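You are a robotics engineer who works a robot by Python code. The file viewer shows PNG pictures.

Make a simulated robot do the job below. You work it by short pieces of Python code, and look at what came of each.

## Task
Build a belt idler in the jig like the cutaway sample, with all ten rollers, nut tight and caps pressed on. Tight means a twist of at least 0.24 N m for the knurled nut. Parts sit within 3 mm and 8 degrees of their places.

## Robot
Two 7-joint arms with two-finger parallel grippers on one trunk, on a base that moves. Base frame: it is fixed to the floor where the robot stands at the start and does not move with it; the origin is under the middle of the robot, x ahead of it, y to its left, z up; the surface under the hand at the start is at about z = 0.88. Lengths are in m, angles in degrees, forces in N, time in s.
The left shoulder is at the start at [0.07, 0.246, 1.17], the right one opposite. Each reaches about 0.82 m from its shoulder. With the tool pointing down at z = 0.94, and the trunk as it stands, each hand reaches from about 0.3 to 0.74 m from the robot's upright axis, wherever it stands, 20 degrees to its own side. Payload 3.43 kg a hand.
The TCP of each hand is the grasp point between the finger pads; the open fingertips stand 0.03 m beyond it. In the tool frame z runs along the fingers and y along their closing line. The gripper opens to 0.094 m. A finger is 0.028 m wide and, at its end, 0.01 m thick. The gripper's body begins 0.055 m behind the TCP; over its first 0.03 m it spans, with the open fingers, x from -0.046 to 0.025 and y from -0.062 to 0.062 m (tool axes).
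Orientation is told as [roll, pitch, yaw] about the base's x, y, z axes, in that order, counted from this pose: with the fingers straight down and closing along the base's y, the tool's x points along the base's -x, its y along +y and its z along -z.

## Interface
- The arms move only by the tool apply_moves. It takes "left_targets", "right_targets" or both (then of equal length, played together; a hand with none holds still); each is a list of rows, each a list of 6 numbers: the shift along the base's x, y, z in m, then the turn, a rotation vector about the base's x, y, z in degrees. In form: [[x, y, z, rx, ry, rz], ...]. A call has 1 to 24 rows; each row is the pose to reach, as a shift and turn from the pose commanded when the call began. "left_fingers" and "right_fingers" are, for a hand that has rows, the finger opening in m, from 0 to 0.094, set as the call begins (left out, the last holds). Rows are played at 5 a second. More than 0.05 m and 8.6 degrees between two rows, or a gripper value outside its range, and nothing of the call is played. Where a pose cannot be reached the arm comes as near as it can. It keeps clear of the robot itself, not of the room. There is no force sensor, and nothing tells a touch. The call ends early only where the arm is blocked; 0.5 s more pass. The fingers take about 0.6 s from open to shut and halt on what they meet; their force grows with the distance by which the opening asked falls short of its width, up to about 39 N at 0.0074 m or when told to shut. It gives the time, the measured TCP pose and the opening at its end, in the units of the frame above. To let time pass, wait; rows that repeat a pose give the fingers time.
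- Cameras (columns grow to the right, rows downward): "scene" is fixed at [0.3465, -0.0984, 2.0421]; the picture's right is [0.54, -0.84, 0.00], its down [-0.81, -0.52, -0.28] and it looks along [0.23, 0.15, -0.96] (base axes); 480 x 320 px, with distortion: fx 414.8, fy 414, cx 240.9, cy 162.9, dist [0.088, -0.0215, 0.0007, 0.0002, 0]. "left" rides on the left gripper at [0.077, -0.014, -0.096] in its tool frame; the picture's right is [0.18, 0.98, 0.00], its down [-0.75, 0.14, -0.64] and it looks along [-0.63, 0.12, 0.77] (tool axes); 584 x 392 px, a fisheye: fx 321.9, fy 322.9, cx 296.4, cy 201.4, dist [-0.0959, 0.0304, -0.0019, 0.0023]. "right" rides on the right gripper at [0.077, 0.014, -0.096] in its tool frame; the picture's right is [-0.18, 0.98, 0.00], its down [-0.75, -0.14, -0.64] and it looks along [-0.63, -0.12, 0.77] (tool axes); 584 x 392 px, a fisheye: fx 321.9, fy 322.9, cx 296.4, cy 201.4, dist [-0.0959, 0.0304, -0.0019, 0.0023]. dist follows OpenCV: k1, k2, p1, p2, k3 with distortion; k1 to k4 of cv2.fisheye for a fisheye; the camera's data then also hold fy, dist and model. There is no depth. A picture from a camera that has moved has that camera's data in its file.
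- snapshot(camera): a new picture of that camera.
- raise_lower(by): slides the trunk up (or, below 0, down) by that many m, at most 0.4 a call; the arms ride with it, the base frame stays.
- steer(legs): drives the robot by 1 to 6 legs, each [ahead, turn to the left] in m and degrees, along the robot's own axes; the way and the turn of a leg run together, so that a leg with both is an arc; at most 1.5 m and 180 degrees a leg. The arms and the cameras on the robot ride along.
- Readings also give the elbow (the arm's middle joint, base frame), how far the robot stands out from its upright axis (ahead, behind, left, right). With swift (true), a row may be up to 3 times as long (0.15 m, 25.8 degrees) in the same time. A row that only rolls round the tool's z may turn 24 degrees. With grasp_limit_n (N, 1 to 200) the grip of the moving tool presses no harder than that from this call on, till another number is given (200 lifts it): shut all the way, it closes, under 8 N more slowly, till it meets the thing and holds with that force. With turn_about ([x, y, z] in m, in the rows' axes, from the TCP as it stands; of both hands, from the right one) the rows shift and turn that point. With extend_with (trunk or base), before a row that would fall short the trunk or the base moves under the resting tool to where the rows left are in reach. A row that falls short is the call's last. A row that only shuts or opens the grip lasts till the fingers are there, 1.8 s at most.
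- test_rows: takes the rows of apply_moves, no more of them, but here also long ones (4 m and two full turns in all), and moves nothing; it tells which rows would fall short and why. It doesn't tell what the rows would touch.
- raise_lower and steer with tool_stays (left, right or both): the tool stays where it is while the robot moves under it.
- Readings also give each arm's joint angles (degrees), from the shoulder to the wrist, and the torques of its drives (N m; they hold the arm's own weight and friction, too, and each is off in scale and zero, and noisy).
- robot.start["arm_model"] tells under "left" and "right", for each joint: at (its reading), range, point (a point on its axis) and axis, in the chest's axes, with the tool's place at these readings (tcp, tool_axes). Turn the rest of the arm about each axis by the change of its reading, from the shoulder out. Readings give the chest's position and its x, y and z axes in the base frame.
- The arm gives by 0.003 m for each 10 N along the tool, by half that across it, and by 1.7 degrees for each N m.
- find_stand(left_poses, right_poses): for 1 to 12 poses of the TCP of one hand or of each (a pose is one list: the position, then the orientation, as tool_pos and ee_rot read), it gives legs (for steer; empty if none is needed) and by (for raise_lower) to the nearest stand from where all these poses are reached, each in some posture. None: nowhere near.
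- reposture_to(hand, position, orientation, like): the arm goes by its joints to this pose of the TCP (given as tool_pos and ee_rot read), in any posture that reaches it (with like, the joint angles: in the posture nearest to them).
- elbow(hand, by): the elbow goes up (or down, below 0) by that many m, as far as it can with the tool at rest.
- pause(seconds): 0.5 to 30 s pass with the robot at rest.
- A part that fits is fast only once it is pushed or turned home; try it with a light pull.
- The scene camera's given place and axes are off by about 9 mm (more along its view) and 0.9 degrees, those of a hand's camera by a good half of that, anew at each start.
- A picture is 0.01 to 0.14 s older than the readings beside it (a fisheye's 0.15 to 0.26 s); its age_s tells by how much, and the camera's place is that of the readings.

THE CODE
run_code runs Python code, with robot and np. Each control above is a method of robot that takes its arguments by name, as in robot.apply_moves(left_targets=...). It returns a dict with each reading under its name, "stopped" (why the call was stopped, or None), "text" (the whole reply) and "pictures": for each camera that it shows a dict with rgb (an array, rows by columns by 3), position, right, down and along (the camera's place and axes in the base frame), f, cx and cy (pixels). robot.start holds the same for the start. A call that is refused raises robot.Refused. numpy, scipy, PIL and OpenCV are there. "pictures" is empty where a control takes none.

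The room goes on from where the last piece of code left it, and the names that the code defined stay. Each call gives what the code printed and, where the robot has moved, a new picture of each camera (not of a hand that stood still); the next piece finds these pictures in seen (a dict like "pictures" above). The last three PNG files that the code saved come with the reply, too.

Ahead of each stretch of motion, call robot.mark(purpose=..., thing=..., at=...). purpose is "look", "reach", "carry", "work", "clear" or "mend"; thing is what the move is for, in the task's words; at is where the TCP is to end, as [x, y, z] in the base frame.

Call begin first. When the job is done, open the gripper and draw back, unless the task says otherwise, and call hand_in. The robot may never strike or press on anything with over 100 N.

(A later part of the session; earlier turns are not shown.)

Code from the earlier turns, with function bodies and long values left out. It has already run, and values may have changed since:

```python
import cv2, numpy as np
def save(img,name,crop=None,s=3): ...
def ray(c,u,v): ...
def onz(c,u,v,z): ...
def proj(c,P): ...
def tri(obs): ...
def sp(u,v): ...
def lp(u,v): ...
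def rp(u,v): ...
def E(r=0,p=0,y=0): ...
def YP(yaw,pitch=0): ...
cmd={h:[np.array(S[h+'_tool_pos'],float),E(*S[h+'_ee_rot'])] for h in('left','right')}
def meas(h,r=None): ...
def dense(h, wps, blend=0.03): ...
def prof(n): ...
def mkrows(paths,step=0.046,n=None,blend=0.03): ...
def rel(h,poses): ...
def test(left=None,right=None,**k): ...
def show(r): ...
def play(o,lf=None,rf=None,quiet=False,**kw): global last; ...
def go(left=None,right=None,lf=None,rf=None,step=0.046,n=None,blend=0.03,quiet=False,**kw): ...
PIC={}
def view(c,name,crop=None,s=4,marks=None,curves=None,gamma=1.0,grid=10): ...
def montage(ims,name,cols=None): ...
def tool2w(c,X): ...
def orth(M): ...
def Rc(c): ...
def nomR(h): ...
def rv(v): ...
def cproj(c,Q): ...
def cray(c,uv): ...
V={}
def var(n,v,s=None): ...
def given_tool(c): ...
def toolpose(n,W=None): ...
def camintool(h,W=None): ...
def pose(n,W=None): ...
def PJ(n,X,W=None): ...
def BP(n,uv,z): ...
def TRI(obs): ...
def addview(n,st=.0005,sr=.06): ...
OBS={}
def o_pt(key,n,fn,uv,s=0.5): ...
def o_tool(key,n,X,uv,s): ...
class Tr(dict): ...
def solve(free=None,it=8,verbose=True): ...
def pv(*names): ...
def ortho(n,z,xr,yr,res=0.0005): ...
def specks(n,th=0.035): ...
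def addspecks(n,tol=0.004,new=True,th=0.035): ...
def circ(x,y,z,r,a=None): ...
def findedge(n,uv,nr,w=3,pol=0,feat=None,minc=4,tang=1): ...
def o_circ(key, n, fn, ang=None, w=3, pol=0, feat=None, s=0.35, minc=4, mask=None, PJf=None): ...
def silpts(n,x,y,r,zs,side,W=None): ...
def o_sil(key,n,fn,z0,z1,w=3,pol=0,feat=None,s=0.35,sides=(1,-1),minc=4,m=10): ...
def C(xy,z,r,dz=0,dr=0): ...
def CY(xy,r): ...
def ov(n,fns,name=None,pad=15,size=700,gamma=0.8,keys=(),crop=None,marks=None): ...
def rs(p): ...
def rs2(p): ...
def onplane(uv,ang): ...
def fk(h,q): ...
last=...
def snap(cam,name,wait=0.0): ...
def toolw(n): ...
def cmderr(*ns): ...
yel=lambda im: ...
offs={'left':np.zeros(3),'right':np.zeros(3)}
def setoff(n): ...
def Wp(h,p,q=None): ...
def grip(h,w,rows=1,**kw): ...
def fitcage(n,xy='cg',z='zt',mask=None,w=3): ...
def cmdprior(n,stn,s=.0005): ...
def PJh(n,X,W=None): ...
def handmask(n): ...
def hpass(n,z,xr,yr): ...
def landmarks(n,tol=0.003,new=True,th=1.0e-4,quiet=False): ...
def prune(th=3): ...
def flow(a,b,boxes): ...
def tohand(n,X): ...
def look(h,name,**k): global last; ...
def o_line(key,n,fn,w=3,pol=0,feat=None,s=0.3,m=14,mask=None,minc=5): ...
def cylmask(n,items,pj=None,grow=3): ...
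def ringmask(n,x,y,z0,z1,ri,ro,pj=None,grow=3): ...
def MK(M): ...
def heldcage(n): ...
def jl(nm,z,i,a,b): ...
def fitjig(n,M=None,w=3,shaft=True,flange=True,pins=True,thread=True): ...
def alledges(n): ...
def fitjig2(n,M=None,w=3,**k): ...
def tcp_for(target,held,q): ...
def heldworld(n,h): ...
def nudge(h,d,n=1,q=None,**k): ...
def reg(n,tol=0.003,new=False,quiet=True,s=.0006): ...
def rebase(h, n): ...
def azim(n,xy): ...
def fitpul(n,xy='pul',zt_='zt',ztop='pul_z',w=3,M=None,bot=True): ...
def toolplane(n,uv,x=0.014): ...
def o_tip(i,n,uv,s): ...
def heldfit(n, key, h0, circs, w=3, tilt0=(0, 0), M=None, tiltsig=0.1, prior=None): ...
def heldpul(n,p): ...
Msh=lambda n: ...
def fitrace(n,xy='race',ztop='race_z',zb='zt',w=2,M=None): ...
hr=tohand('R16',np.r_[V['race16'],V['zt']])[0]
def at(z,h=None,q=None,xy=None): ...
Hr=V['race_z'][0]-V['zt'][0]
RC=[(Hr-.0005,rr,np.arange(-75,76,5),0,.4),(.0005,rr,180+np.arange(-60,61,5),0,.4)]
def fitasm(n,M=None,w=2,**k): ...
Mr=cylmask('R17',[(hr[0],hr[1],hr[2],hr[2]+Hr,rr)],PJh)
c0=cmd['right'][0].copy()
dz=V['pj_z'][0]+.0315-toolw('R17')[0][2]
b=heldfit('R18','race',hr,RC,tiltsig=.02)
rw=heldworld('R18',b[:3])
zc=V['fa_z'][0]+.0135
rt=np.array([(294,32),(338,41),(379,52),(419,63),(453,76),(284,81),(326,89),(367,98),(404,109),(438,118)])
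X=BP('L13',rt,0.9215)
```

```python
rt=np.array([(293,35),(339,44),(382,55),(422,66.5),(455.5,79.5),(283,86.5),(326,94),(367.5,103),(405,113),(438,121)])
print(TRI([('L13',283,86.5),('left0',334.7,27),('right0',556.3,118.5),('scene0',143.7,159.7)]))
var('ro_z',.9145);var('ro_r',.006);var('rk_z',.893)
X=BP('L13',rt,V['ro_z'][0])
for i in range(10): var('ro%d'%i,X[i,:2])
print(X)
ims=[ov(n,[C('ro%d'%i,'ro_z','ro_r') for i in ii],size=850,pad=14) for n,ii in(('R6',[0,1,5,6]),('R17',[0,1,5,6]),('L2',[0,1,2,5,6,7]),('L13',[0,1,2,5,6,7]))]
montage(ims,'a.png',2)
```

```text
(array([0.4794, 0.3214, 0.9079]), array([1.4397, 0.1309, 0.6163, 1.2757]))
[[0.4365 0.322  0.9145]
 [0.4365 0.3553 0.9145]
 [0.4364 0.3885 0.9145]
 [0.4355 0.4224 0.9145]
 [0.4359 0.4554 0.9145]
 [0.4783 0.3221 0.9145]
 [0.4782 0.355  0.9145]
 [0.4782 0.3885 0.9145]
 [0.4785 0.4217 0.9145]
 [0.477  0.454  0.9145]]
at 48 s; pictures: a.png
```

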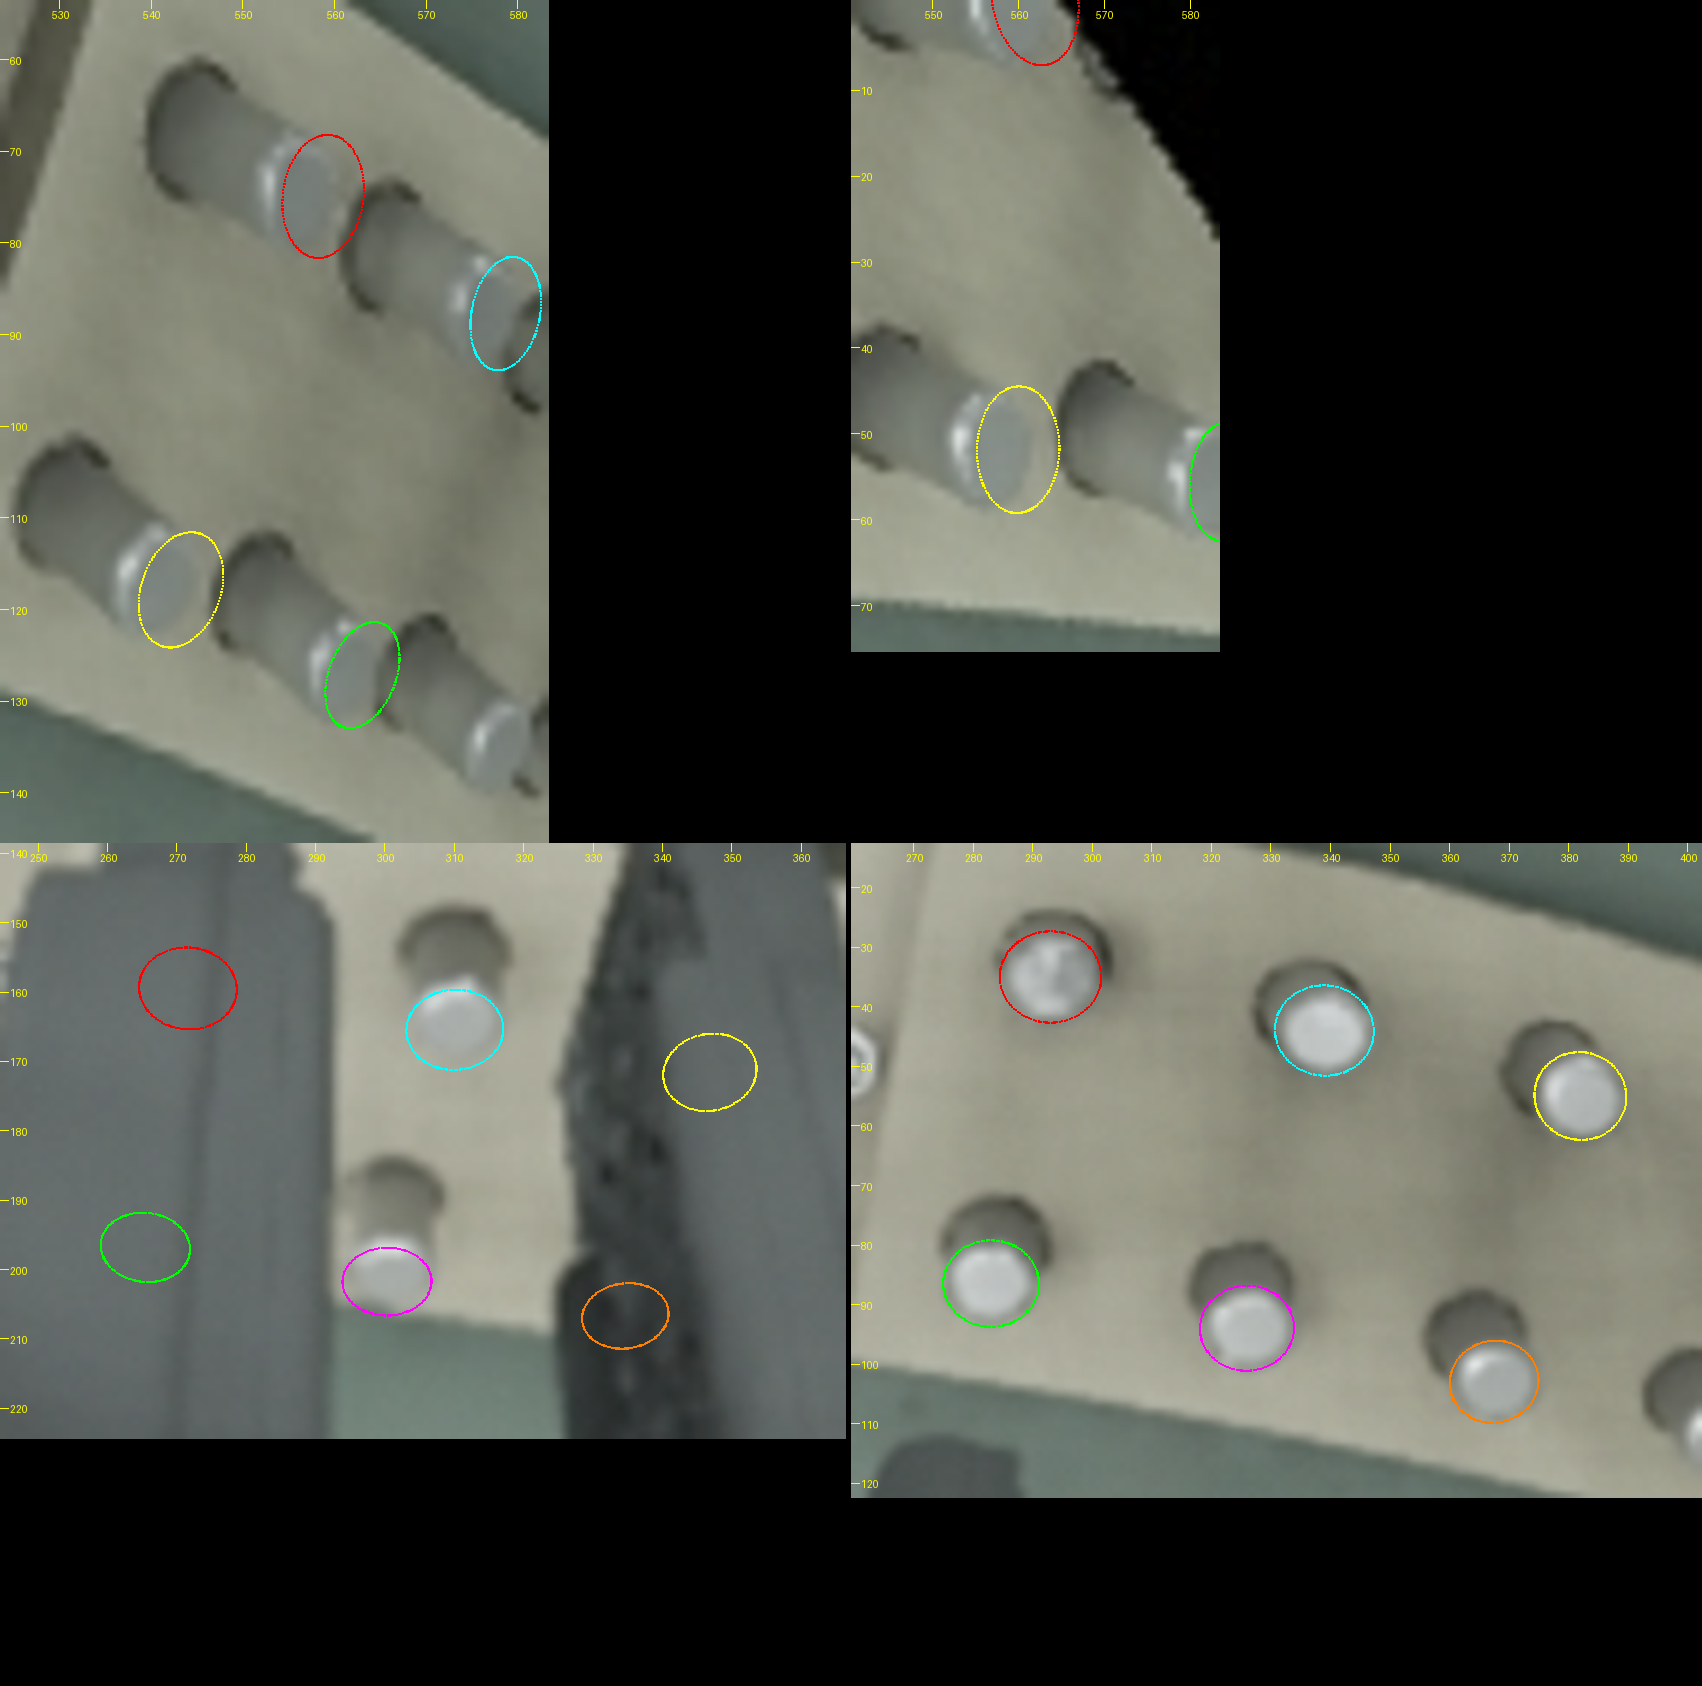

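```python
RP=lambda i:(lambda W:np.r_[W['ro%d'%i],W['ro_z']])
for n,d in(('R6',{0:(557.3,74.3),1:(576.5,88),5:(541,117.3),6:(562,126.7),7:(578,135.3)}),('R17',{5:(557.7,52)}),('L2',{1:(310,164.3),6:(300.3,200.7)})):
    for i,uv in d.items(): o_pt('rot%d'%i,n,RP(i),uv,.5)
for i in range(10): o_pt('rot%d'%i,'L13',RP(i),rt[i],.6)
for w in(2,): fitasm('L13',None,w);fitasm('L11',None,w)
solve(verbose=False)
blu=lambda im:2*(im[...,2]-0.5*(im[...,0]+im[...,1]))
def fitroller(n,i,w=2,M=None):
    k='ro%d'%i;a0=azim(n,V[k]);mk=MK(handmask(n) if M is None else M)
    o_circ(k+'t',n,C(k,'ro_z','ro_r',dz=-.0005,dr=-.0003),a0+np.arange(-80,81,16),w=w,pol=-1,feat=blu,minc=1.5,mask=mk,s=.5)
for i in range(10): fitroller('L13',i)
for i in(0,5): fitroller('R6',i)
solve(verbose=False);pv('ro_z','ro_r',*['ro%d'%i for i in range(10)]);cmderr('L4','L11','L13')
ov('L13',[C('ro%d'%i,'ro_z','ro_r') for i in range(10)],'a.png',size=1400,keys=['ro'])
# wrist range
def testpose(h,p,q):
    p0,q0=cmd[h];r=robot.test_rows(**{h+'_targets':[list(map(float,np.r_[np.array(p)-p0,(q*q0.inv()).as_rotvec(degrees=True)]))]});return r['text']
for yaw in(-90,-54,0,54,72,90):
    print(yaw,testpose('left',(0.508,0.12,0.97),YP(yaw))[:200],'|',testpose('left',(0.437,0.322,0.935),YP(yaw))[:200])
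```

```text
ro_z [910.89] +- [0.65]
ro_r [6.02] +- [0.07]
ro0 [437.45 322.48] +- [0.5  0.44]
ro1 [437.44 356.21] +- [0.52 0.46]
ro2 [437.45 390.34] +- [0.54 0.5 ]
ro3 [437.4  424.29] +- [0.55 0.54]
ro4 [437.41 458.41] +- [0.57 0.6 ]
ro5 [479.48 322.25] +- [0.51 0.43]
ro6 [479.35 356.01] +- [0.53 0.46]
ro7 [479.44 390.07] +- [0.54 0.49]
ro8 [479.58 424.28] +- [0.57 0.54]
ro9 [479.07 458.09] +- [0.59 0.59]
L4 true-cmd [1.48 0.81 0.98] [ 0.11 -0.06 -0.11] +- [0.43 0.43 0.44] true-read [-0.11 -0.42  0.08] [-0.04 -0.09  0.05]
L11 true-cmd [1.61 0.94 0.97] [ 0.09 -0.   -0.14] +- [0.43 0.43 0.45] true-read [-0.36  1.   -1.09] [-0.12  0.    0.08]
L13 true-cmd [1.54 0.89 0.98] [ 0.13 -0.01 -0.11] +- [0.42 0.43 0.44] true-read [-0.52  0.69 -0.76] [-0.05 -0.01  0.11]
-90 left hand would fall short: row 1 (row 1: the arm would meet the other arm; short by 0.09 m and 36.0 degrees; the last pose is in reach with the trunk moved by -0.3 m; with extend_with the robot looks | every row is in reach
-54 left hand would fall short: row 1 (row 1: the arm would meet the other arm; short by 0.09 m and 21.0 degrees; the last pose is in reach with the trunk moved by -0.3 m; with extend_with the robot looks | every row is in reach
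0 left hand would fall short: row 1 (row 1: the arm would meet the other arm; short by 0.09 m and 0.0 degrees; the last pose is in reach with the trunk moved by -0.3 m; with extend_with the robot looks  | every row is in reach
54 left hand would fall short: row 1 (row 1: the arm would meet the other arm; short by 0.09 m and 21.0 degrees; the last pose is in reach with the trunk moved by -0.3 m; with extend_with the robot looks | every row is in reach
72 left hand would fall short: row 1 (row 1: the arm would meet the other arm; short by 0.09 m and 28.0 degrees; the last pose is in reach with the trunk moved by -0.3 m; with extend_with the robot looks | every row is in reach
90 left hand would fall short: row 1 (row 1: the arm would meet the other arm; short by 0.09 m and 36.0 degrees; the last pose is in reach with the trunk moved by -0.3 m; with extend_with the robot looks | every row is in reach
at 48 s; pictures: scene, a.png
```

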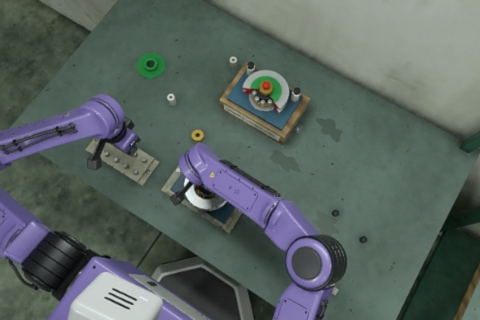

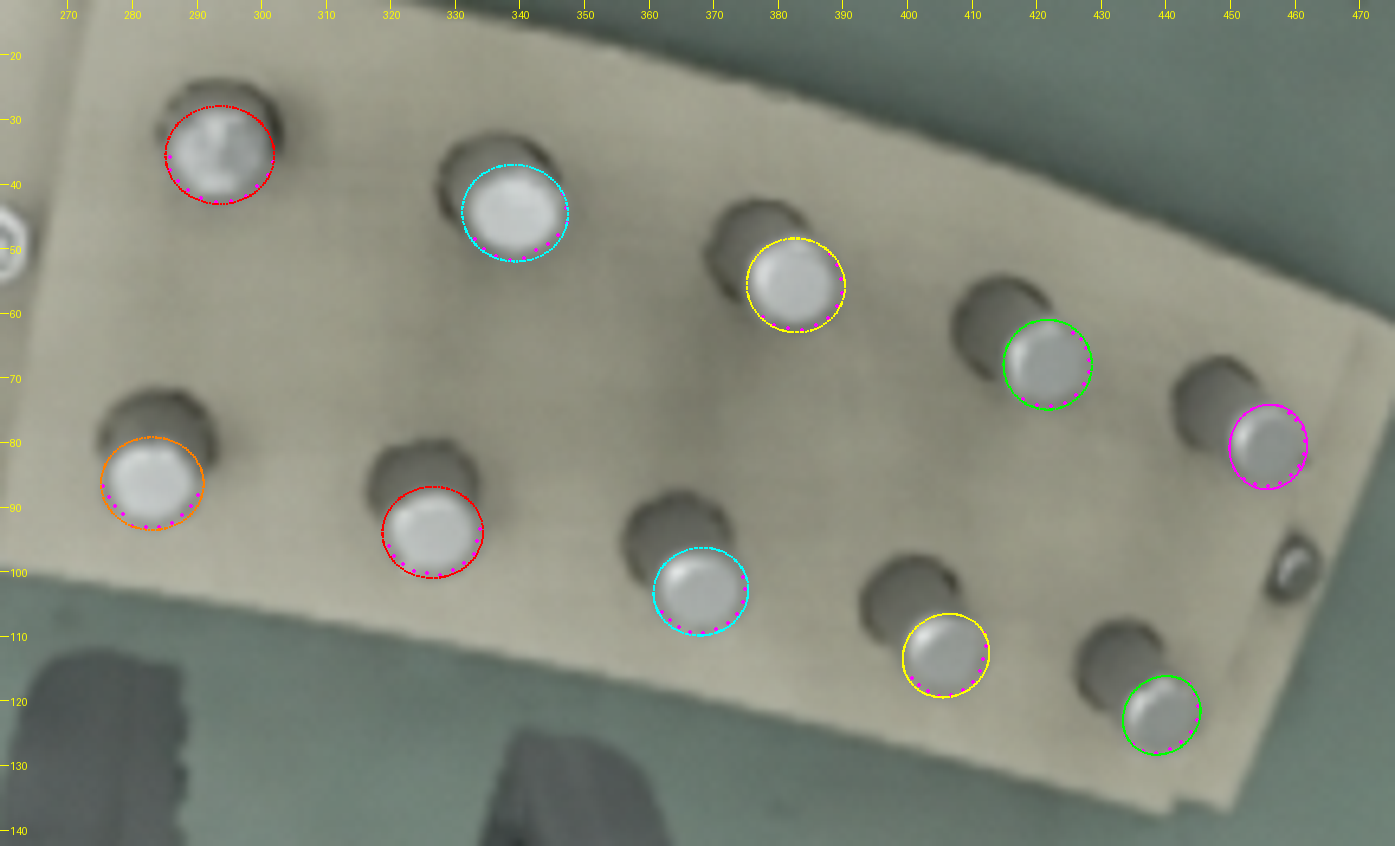

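```python
setoff('L13');setoff('R19')
p0=cmd['right'][0]+offs['right'];DEP=.007
def rgrasp(i): return np.r_[V['ro%d'%i],V['ro_z'][0]-DEP+.03]
robot.mark(purpose='reach',thing='roller 1',at=list(rgrasp(5)))
go(left=[Wp('left',rgrasp(5)+[0,0,.05],YP(0)),Wp('left',rgrasp(5)+[0,0,.018],YP(0))],right=[Wp('right',p0+[0,0,.06],YP(0)),Wp('right',(0.47,-0.125,1.04),YP(8))],blend=.02)
look('left','L14',new=True);snap('right','R20');reg('R20')
for w in(3,2):
    for i in(0,1,2,3,5,6,7): fitroller('L14',i,w)
    fitasm('L14',None,w);fitasm('R20',None,w);solve(verbose=False)
cmderr('L13','L14','R20');pv('ro_z','ro_r','ro5','ro0','sh','pj','rj','pj_z','rj_z')
view(PIC['L14'],'a.png',(200,0,500,200),5,marks=alledges('L14'),curves=[PJ('L14',circ(*C('ro%d'%i,'ro_z','ro_r')(V))) for i in range(10)])
print(testpose('left',(0.508,0.09,0.97),YP(-72))[:300],testpose('left',(0.49,0.095,0.97),YP(36))[:300],testpose('left',rgrasp(0),YP(36))[:300])
```

```text
left offset [1.54 0.89 0.98]
right offset [2.47 0.53 0.81]
left [0.4786 0.3231 0.9511] [0.0, 0.0, -0.2] gap 0.022 err [0.652  1.7408 0.1879] J [149.0, 84.9, 24.8, 132.3, -60.7, -99.2, 75.0]
right [ 0.4681 -0.1266  1.039 ] [0.1, -0.3, 8.0] gap 0.0602 err [ 0.5689 -1.067  -0.192 ] J [133.6, 44.8, 59.6, 130.5, 89.2, 87.7, -139.8]
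t 49.7 stopped None chest [0.1102, -0.0001, 1.1665]
L13 true-cmd [1.51 0.77 1.09] [ 0.14 -0.   -0.1 ] +- [0.41 0.41 0.43] true-read [-0.55  0.56 -0.66] [-0.04 -0.    0.12]
L14 true-cmd [1.11 0.93 0.74] [ 0.08 -0.03 -0.1 ] +- [0.39 0.39 0.41] true-read [ 0.35 -0.2  -1.57] [-0.05 -0.04 -0.01]
R20 true-cmd [ 2.29 -0.02  1.16] [-0.03 -0.25  0.06] +- [0.4  0.41 0.39] true-read [ 0.97 -0.06  0.06] [ 0.01 -0.04  0.05]
ro_z [911.28] +- [0.62]
ro_r [6.03] +- [0.06]
ro5 [479.37 322.1 ] +- [0.49 0.4 ]
ro0 [437.44 322.15] +- [0.48 0.4 ]
sh [508.64 120.36] +- [0.44 0.34]
pj [507.92 120.7 ] +- [0.44 0.35]
rj [508.02 121.02] +- [0.7  0.37]
pj_z [935.33] +- [0.59]
rj_z [935.44] +- [0.86]
every row is in reach every row is in reach every row is in reach
at 50 s; pictures: scene, right, left, a.png
```

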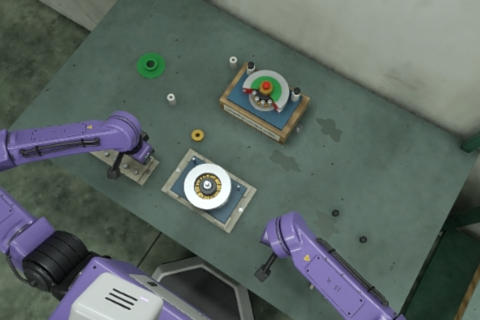

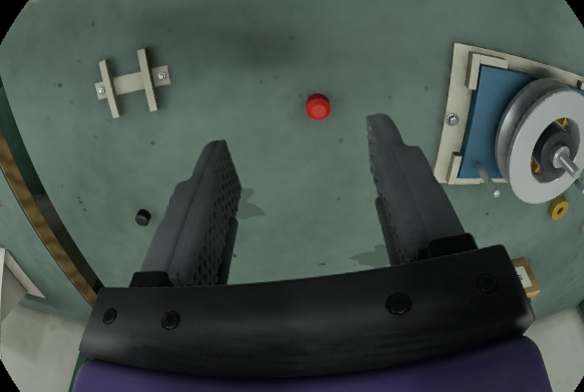

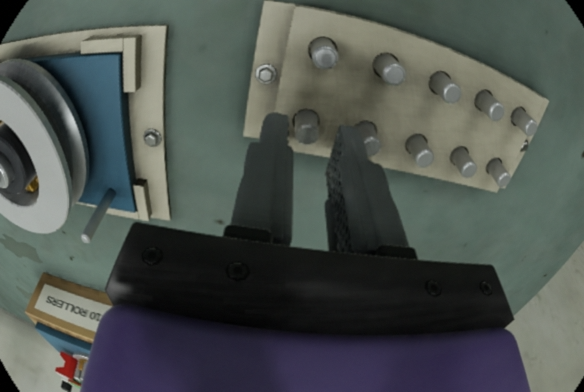

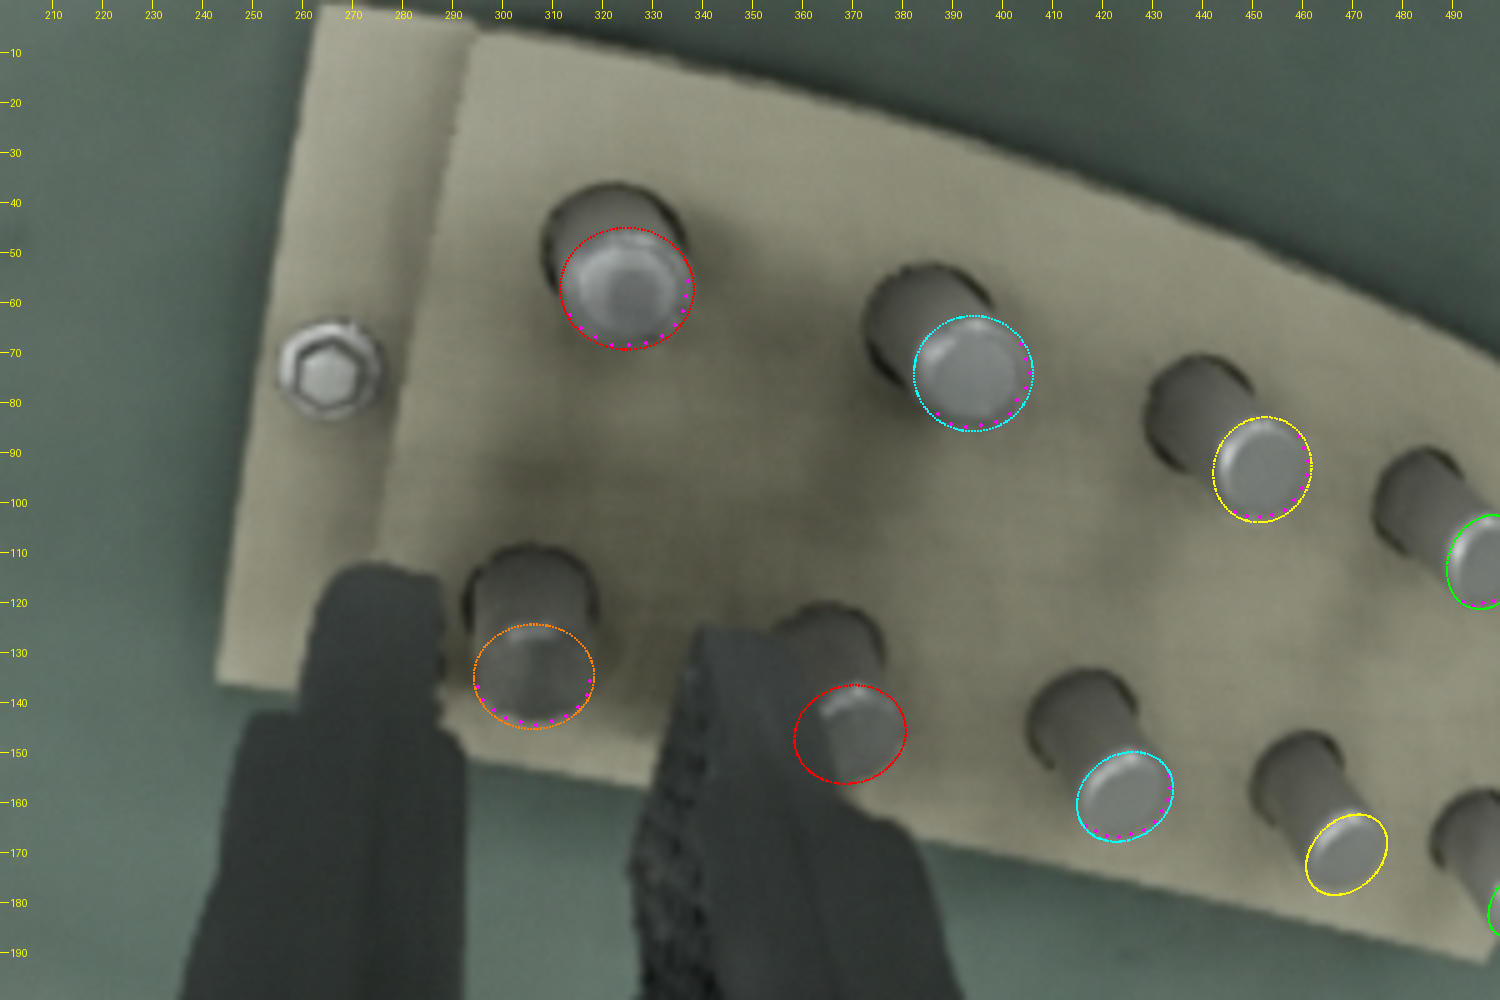

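```python
setoff('L14')
go(left=[Wp('left',rgrasp(5),YP(0))],n=2,quiet=True)
r=grip('left',0.008,quiet=True);print(r['left_finger_gap'])
snap('left','L15');reg('L15')
for w in(3,2):
    for i in(0,1,2,3,7,8): fitroller('L15',i,w)
    solve(verbose=False)
cmderr('L15');print('top in hand',tohand('L15',np.r_[V['ro5'],V['ro_z']])*1000)
LR=.028;PH=18.5
def pocket(phi,c=None): 
    c=(V['pj']+V['rj'])/2 if c is None else c
    return c+.0311*np.array([np.cos(np.radians(phi)),np.sin(np.radians(phi))])
ztop=V['pj_z'][0]
hov=np.r_[pocket(162.5),ztop+.005+LR-DEP+.03]
robot.mark(purpose='carry',thing='roller 1',at=[hov[0],hov[1],ztop+.0312])
p0=cmd['left'][0]+offs['left']
go(left=[Wp('left',p0+[0,0,.022]),Wp('left',p0+[0,-.012,.06]),Wp('left',hov+[0,.05,.012]),Wp('left',hov)],blend=.02,step=.04)
look('left','L16');snap('right','R21');reg('R21')
view(PIC['L15'],'a.png',(260,90,360,200),8,gamma=.6,curves=[PJ('L15',circ(*C('ro5','ro_z','ro_r')(V)))])
view(PIC['L16'],'b.png',(170,20,420,230),6,gamma=.7,curves=[PJ('L16',circ(*f(V))) for f in(C('pj','pj_z','pul_b'),C('rj','rj_z','race_r'),C('sh','sh_z','th_r'))])
```

```text
left offset [1.11 0.93 0.74]
0.011
L15 true-cmd [1.31 1.26 0.96] [ 0.1   0.04 -0.12] +- [0.39 0.39 0.43] true-read [-0.14 -0.14  0.69] [-0.06  0.02  0.02]
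top in hand [[ -0.2104  -0.369  -23.2436]]
left [0.4781 0.1291 0.9923] [0.1, -0.1, -0.1] gap 0.011 err [ 0.9121 -0.1862  1.7212] J [133.5, 39.5, 49.6, 130.0, -48.0, -75.1, 94.6]
right [ 0.4684 -0.1266  1.0388] [0.0, -0.2, 8.0] gap 0.0602 err [ 0.8689 -1.067  -0.392 ] J [133.0, 44.6, 59.5, 130.5, 88.7, 87.5, -139.4]
t 54.2 stopped None chest [0.1103, 0.0003, 1.1695]
at 55 s; pictures: scene, left, a.png, b.png
```

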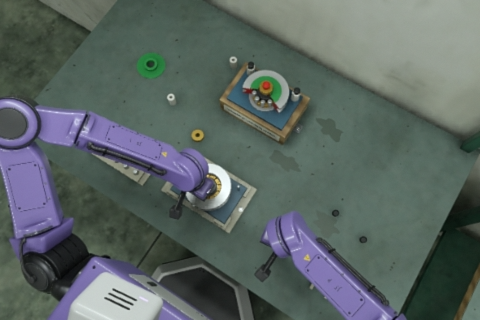

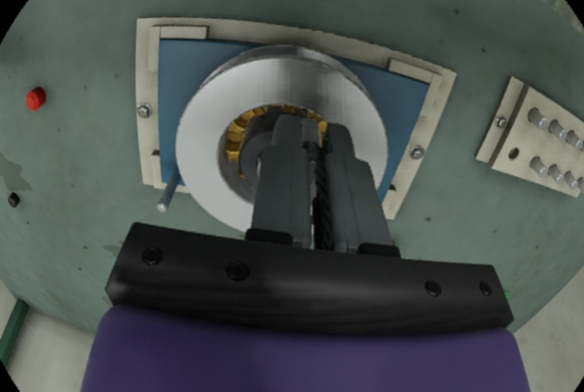

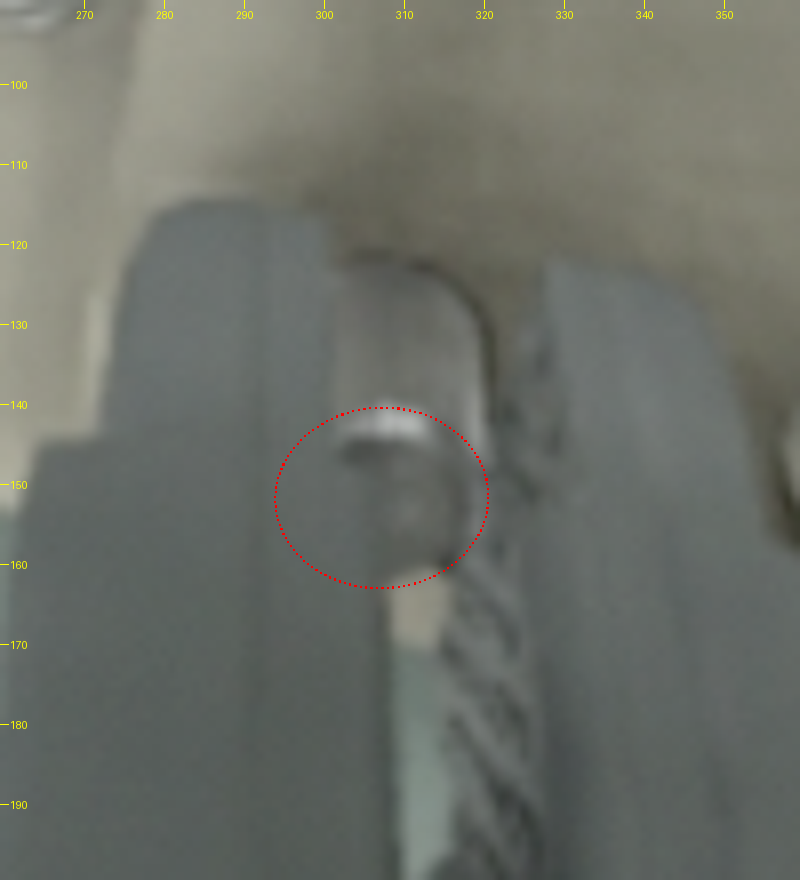

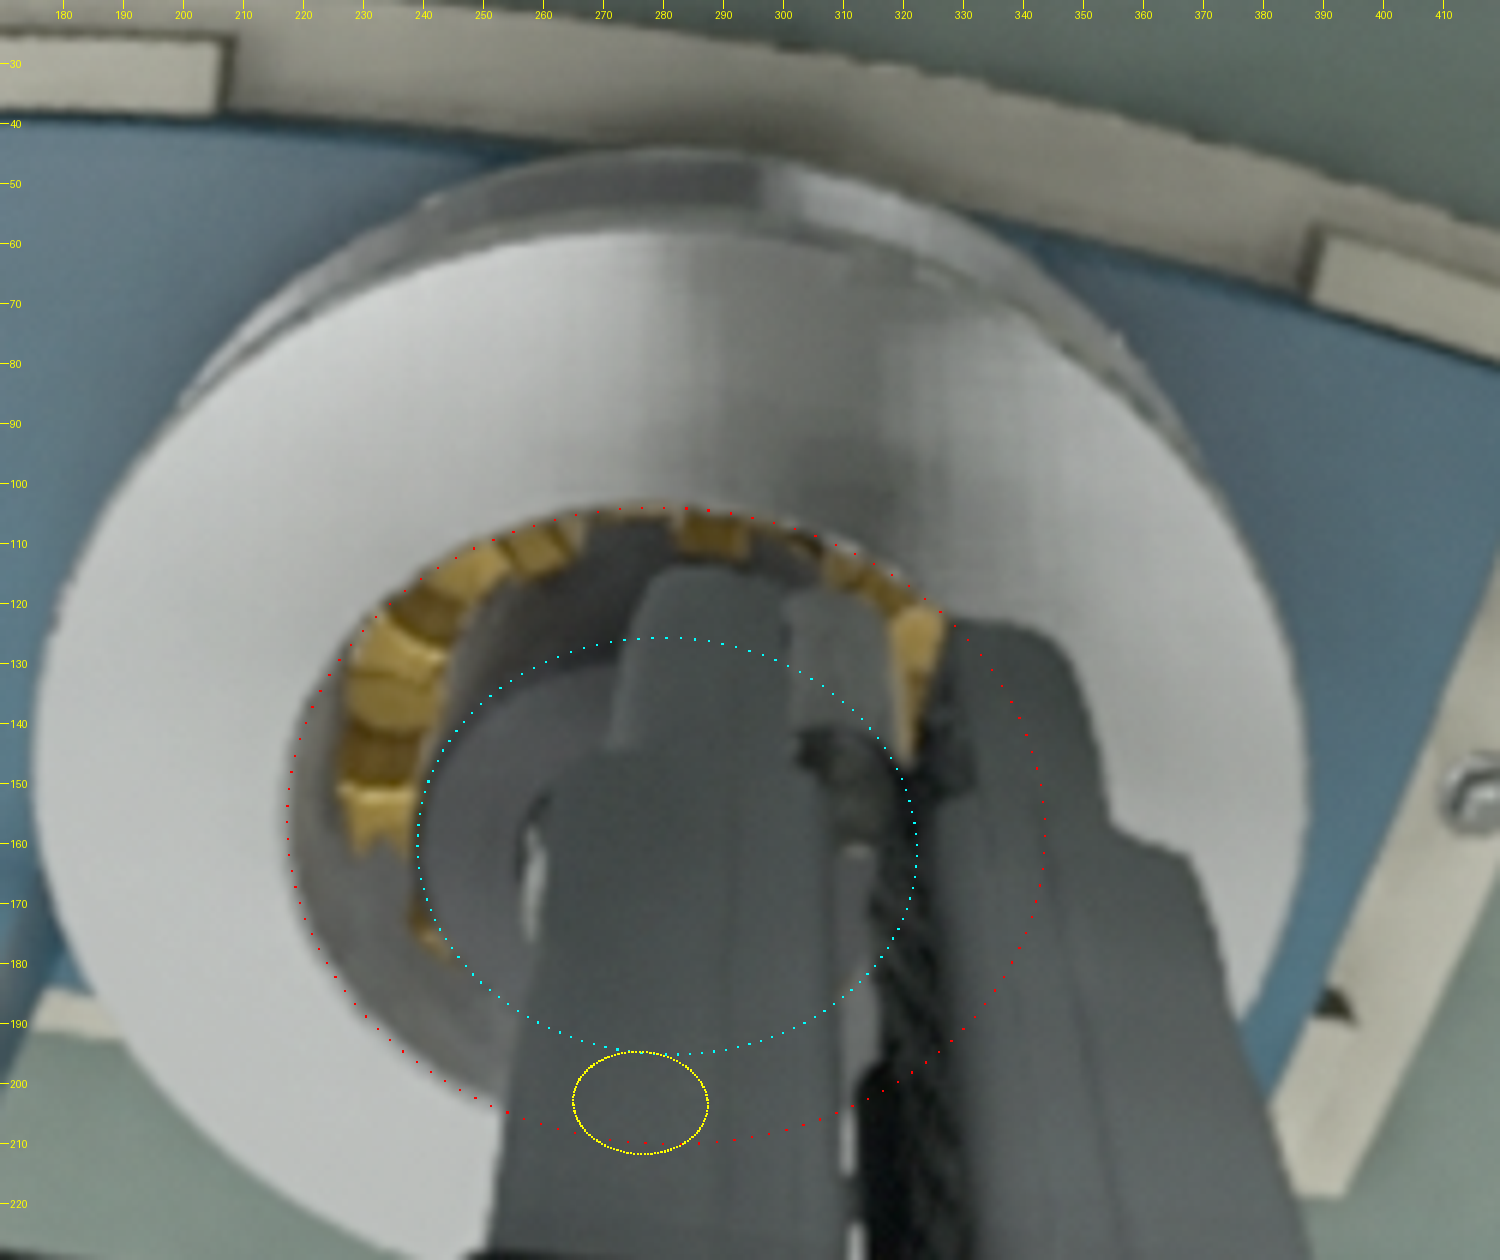

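```python
hro=np.array([-.0003,0,-.0232])
def heldroller(n): return cylmask(n,[(hro[0],0,hro[2]-LR,hro[2],.006)],PJh)
def fitpul(n,xy='pul',zt_='zt',ztop='pul_z',w=3,M=None,bot=True):
    M=handmask(n) if M is None else M|handmask(n)
    a0=azim(n,V[xy]);mk=MK(M)
    o_circ(xy+'_b',n,C(xy,ztop,'pul_b',dz=-.0004,dr=.0002),a0+180+np.arange(-96,97,6),w=w,pol=1,mask=mk,s=.5)
    o_circ(xy+'_t',n,C(xy,ztop,'pul_r',dz=-.0005),a0+np.arange(-105,106,5),w=w,pol=-1,mask=mk,s=.4)
    if not bot: o_circ(xy+'_bo',n,C(xy,zt_,'pul_r',dz=.0005),a0+180+np.arange(-45,46,6),w=w,pol=0,mask=mk,s=.6)
for k in [k for k in OBS if k[0].startswith('pj') and k[1] in('L11','L13','L14','R20')]: del OBS[k]
for k in [k for k in OBS if k[0]=='pj_bf']: del OBS[k]
for w in(3,2):
    fitasm('L16',heldroller('L16'),w);fitrace('L16','rj','rj_z',None,w=w,M=Msh('L16'));OBS.pop(('rj_b','L16'),None);solve(verbose=False)
cmderr('L15','L16');pv('sh','pj','rj','pj_z','rj_z','fa_z','pul_b','race_r')
rw=heldworld('L16',hro-[0,0,LR]);print('roller-pocket',(rw[:2]-pocket(162.5))*1000,(rw[2]-V['pj_z'])*1000,'radius from race',np.linalg.norm(rw[:2]-V['rj'])*1000,'from pulley',np.linalg.norm(rw[:2]-V['pj'])*1000)
def teeth(n,ph,c=None):
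    c=V['rj'] if c is None else c;z=V['fa_z'][0]+.0135
    return [PJ(n,np.array([[c[0]+r*np.cos(a),c[1]+r*np.sin(a),z] for r in np.linspace(.0268,.0357,6)])) for a in np.radians(ph+18+36*np.arange(10))]
view(PIC['L16'],'a.png',(200,80,360,220),9,gamma=.7,marks=alledges('L16'),curves=[PJ('L16',circ(*C('pj','pj_z','pul_b')(V))),PJ('L16',circ(*C('rj','rj_z','race_r')(V))),PJ('L16',circ(*rw,.006)),np.vstack(teeth('L16',PH))])
view(PIC['R21'],'b.png',(480,60,584,220),7,curves=[PJ('R21',circ(*rw,.006)),PJ('R21',circ(rw[0],rw[1],rw[2]+LR,.006))])
```

```text
L15 true-cmd [1.29 1.17 0.96] [ 0.1   0.04 -0.12] +- [0.38 0.38 0.42] true-read [-0.16 -0.23  0.69] [-0.06  0.02  0.02]
L16 true-cmd [0.85 1.03 1.1 ] [ 0.08 -0.08 -0.1 ] +- [0.36 0.35 0.4 ] true-read [-0.81  1.72 -1.14] [-0.02 -0.01  0.02]
sh [508.68 120.32] +- [0.43 0.33]
pj [508.25 120.59] +- [0.44 0.33]
rj [508.1  120.93] +- [0.69 0.35]
pj_z [934.9] +- [0.6]
rj_z [935.32] +- [0.85]
fa_z [903.19] +- [0.63]
pul_b [37.71] +- [0.06]
race_r [24.58] +- [0.05]
roller-pocket [-0.6963  0.2792] [5.5796] radius from race 31.727722144373942 from pulley 31.96905947346406
at 55 s; pictures: a.png, b.png
```

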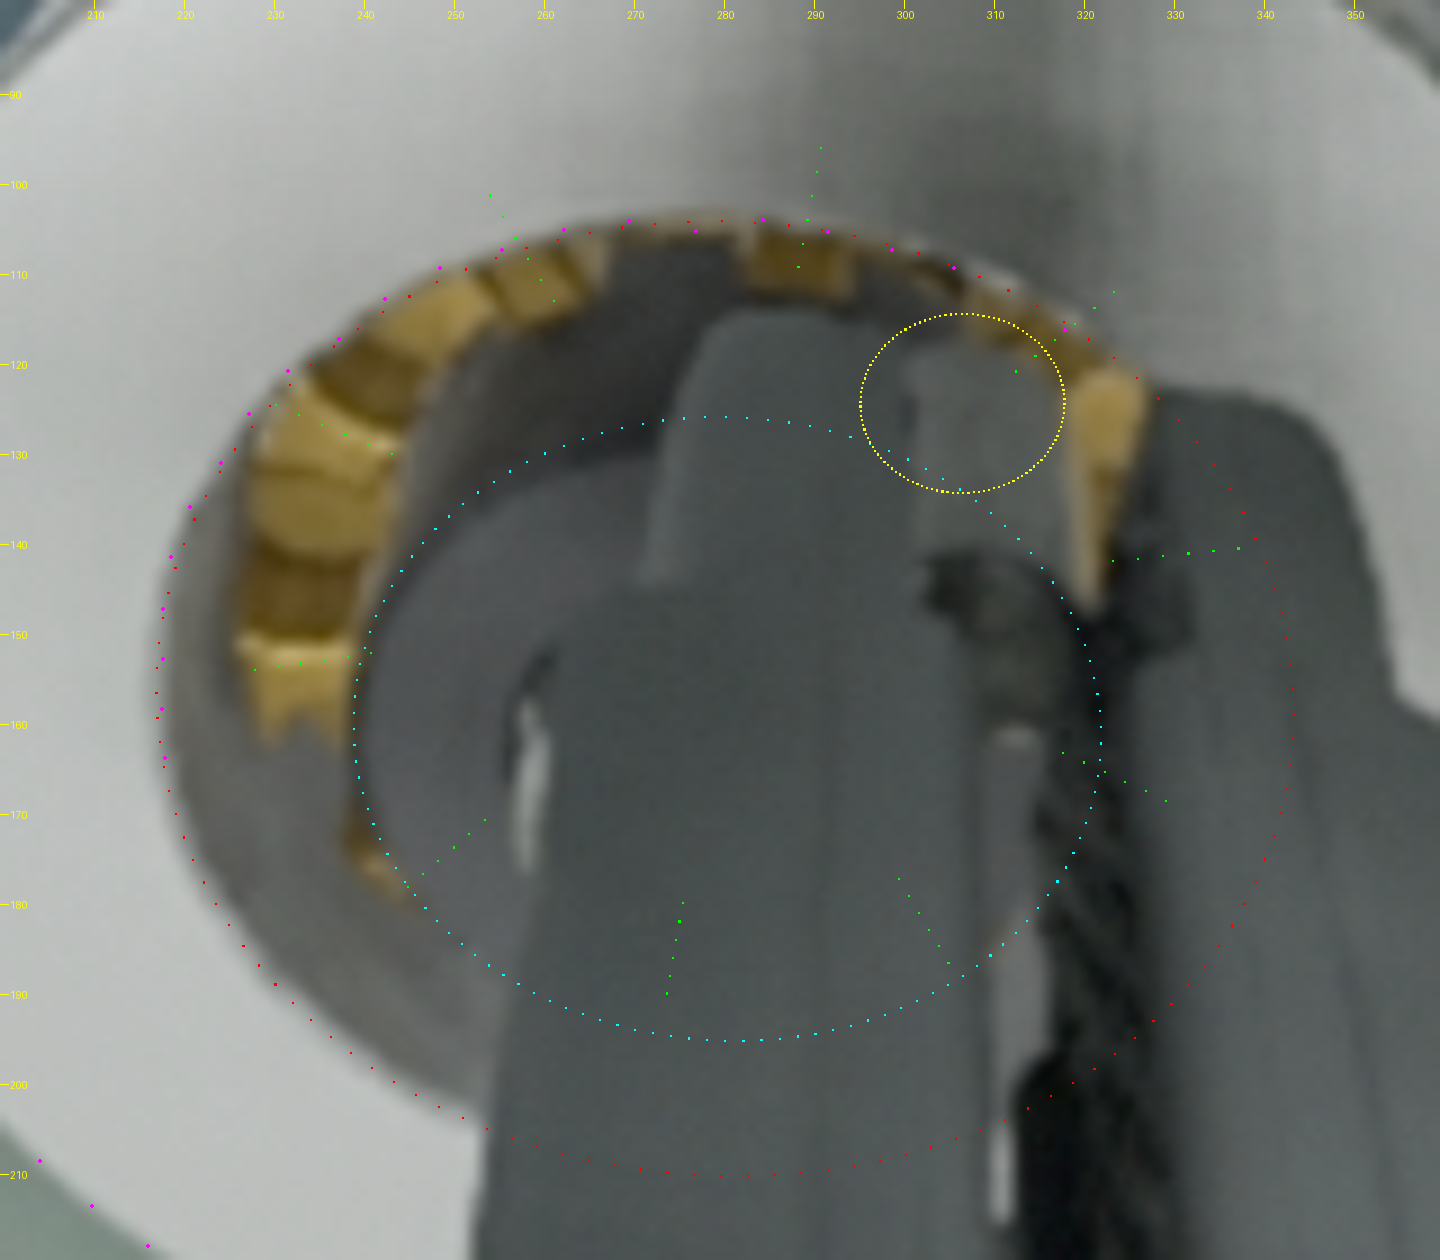

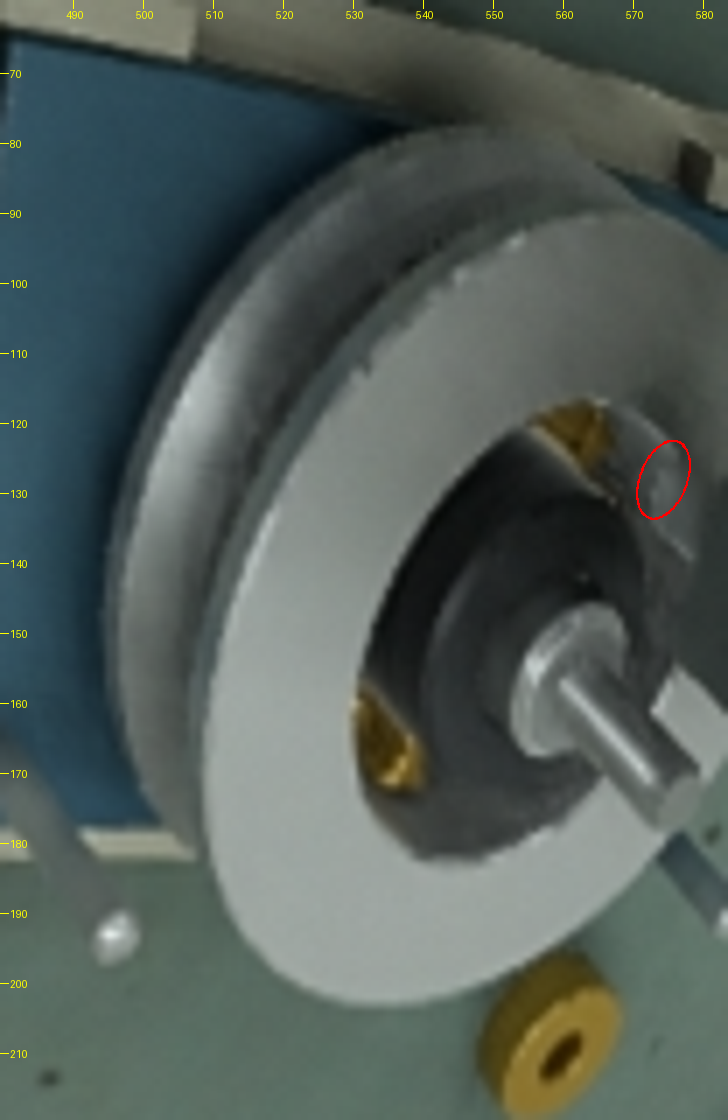

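```python
LR=.026;ZREL=max(V['rj_z'][0],V['pj_z'][0])+.0312
d=pocket(162.5)-rw[:2];c0=cmd['left'][0].copy();dz=ZREL-toolw('L16')[0][2];print(d,dz)
go(left=[(c0+[d[0],d[1],-.003],None),(c0+[d[0],d[1],dz],None)],step=0.0065,blend=.002)
look('left','L17')
for w in(3,2): fitasm('L17',heldroller('L17'),w);solve(verbose=False)
cmderr('L16','L17');rw=heldworld('L17',hro-[0,0,LR]);print('roller-pocket',(rw[:2]-pocket(162.5))*1000,(rw[2]-V['pj_z'])*1000)
montage([view(PIC[n],None,(265,85,355,185),8,gamma=.6) for n in('L16','L17')],'a.png')
```

```text
[ 0.0007 -0.0003] -0.025151726242933048
left [0.4804 0.1297 0.9659] [0.0, -0.1, -0.2] gap 0.011 err [2.5158 0.693  0.4729] J [130.0, 38.5, 48.4, 129.6, -53.2, -72.2, 95.3]
right [ 0.4684 -0.1264  1.0389] [0.0, -0.2, 8.0] gap 0.0602 err [ 0.8689 -0.867  -0.292 ] J [133.1, 44.6, 59.6, 130.4, 88.8, 87.6, -139.5]
t 56.4 stopped None chest [0.1096, 0.0002, 1.1707]
L16 true-cmd [0.87 1.01 1.13] [ 0.09 -0.08 -0.11] +- [0.36 0.34 0.39] true-read [-0.79  1.7  -1.11] [-0.01 -0.01  0.02]
L17 true-cmd [1.58 1.26 0.95] [ 0.03 -0.04 -0.11] +- [0.35 0.34 0.39] true-read [ 0.14 -0.29 -0.9 ] [-0.01  0.01  0.05]
roller-pocket [0.6556 0.1931] [-17.7759]
at 57 s; pictures: scene, left, a.png
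```

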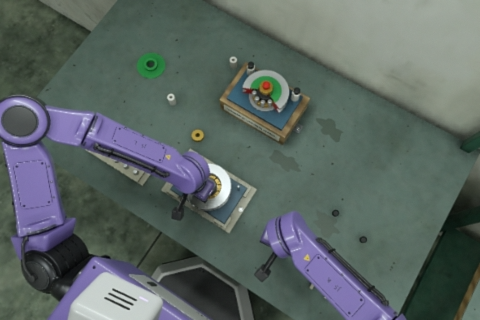

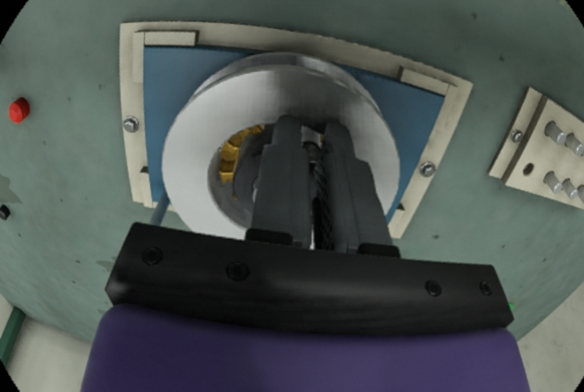

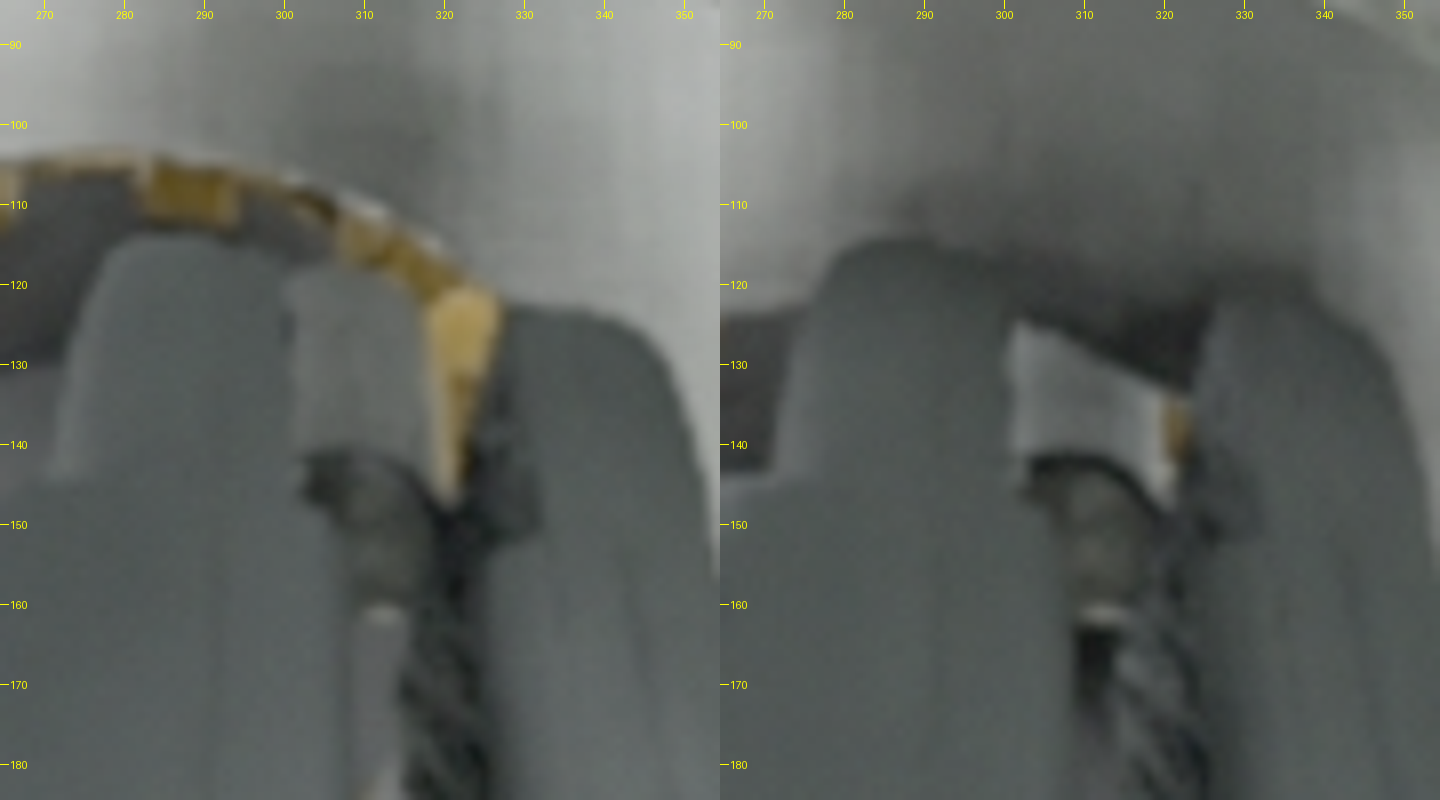

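```python
r=grip('left',0.02,quiet=True);print(r['left_finger_gap'])
look('left','L18');snap('right','R22');reg('R22')
for w in(2,): fitasm('L18',None,w);solve(verbose=False)
zs=V['fa_z'][0]+.029
p=pocket(162.5)
montage([ov('L18',[(*p,zs,.006),(*p,zs+.01,.006)],crop=(265,95,355,185),size=720,gamma=.6),ov('R22',[(*p,zs,.006)],crop=(525,100,584,190),size=720,gamma=.6)],'a.png')
```

```text
0.02
at 58 s; pictures: scene, left, a.png
```

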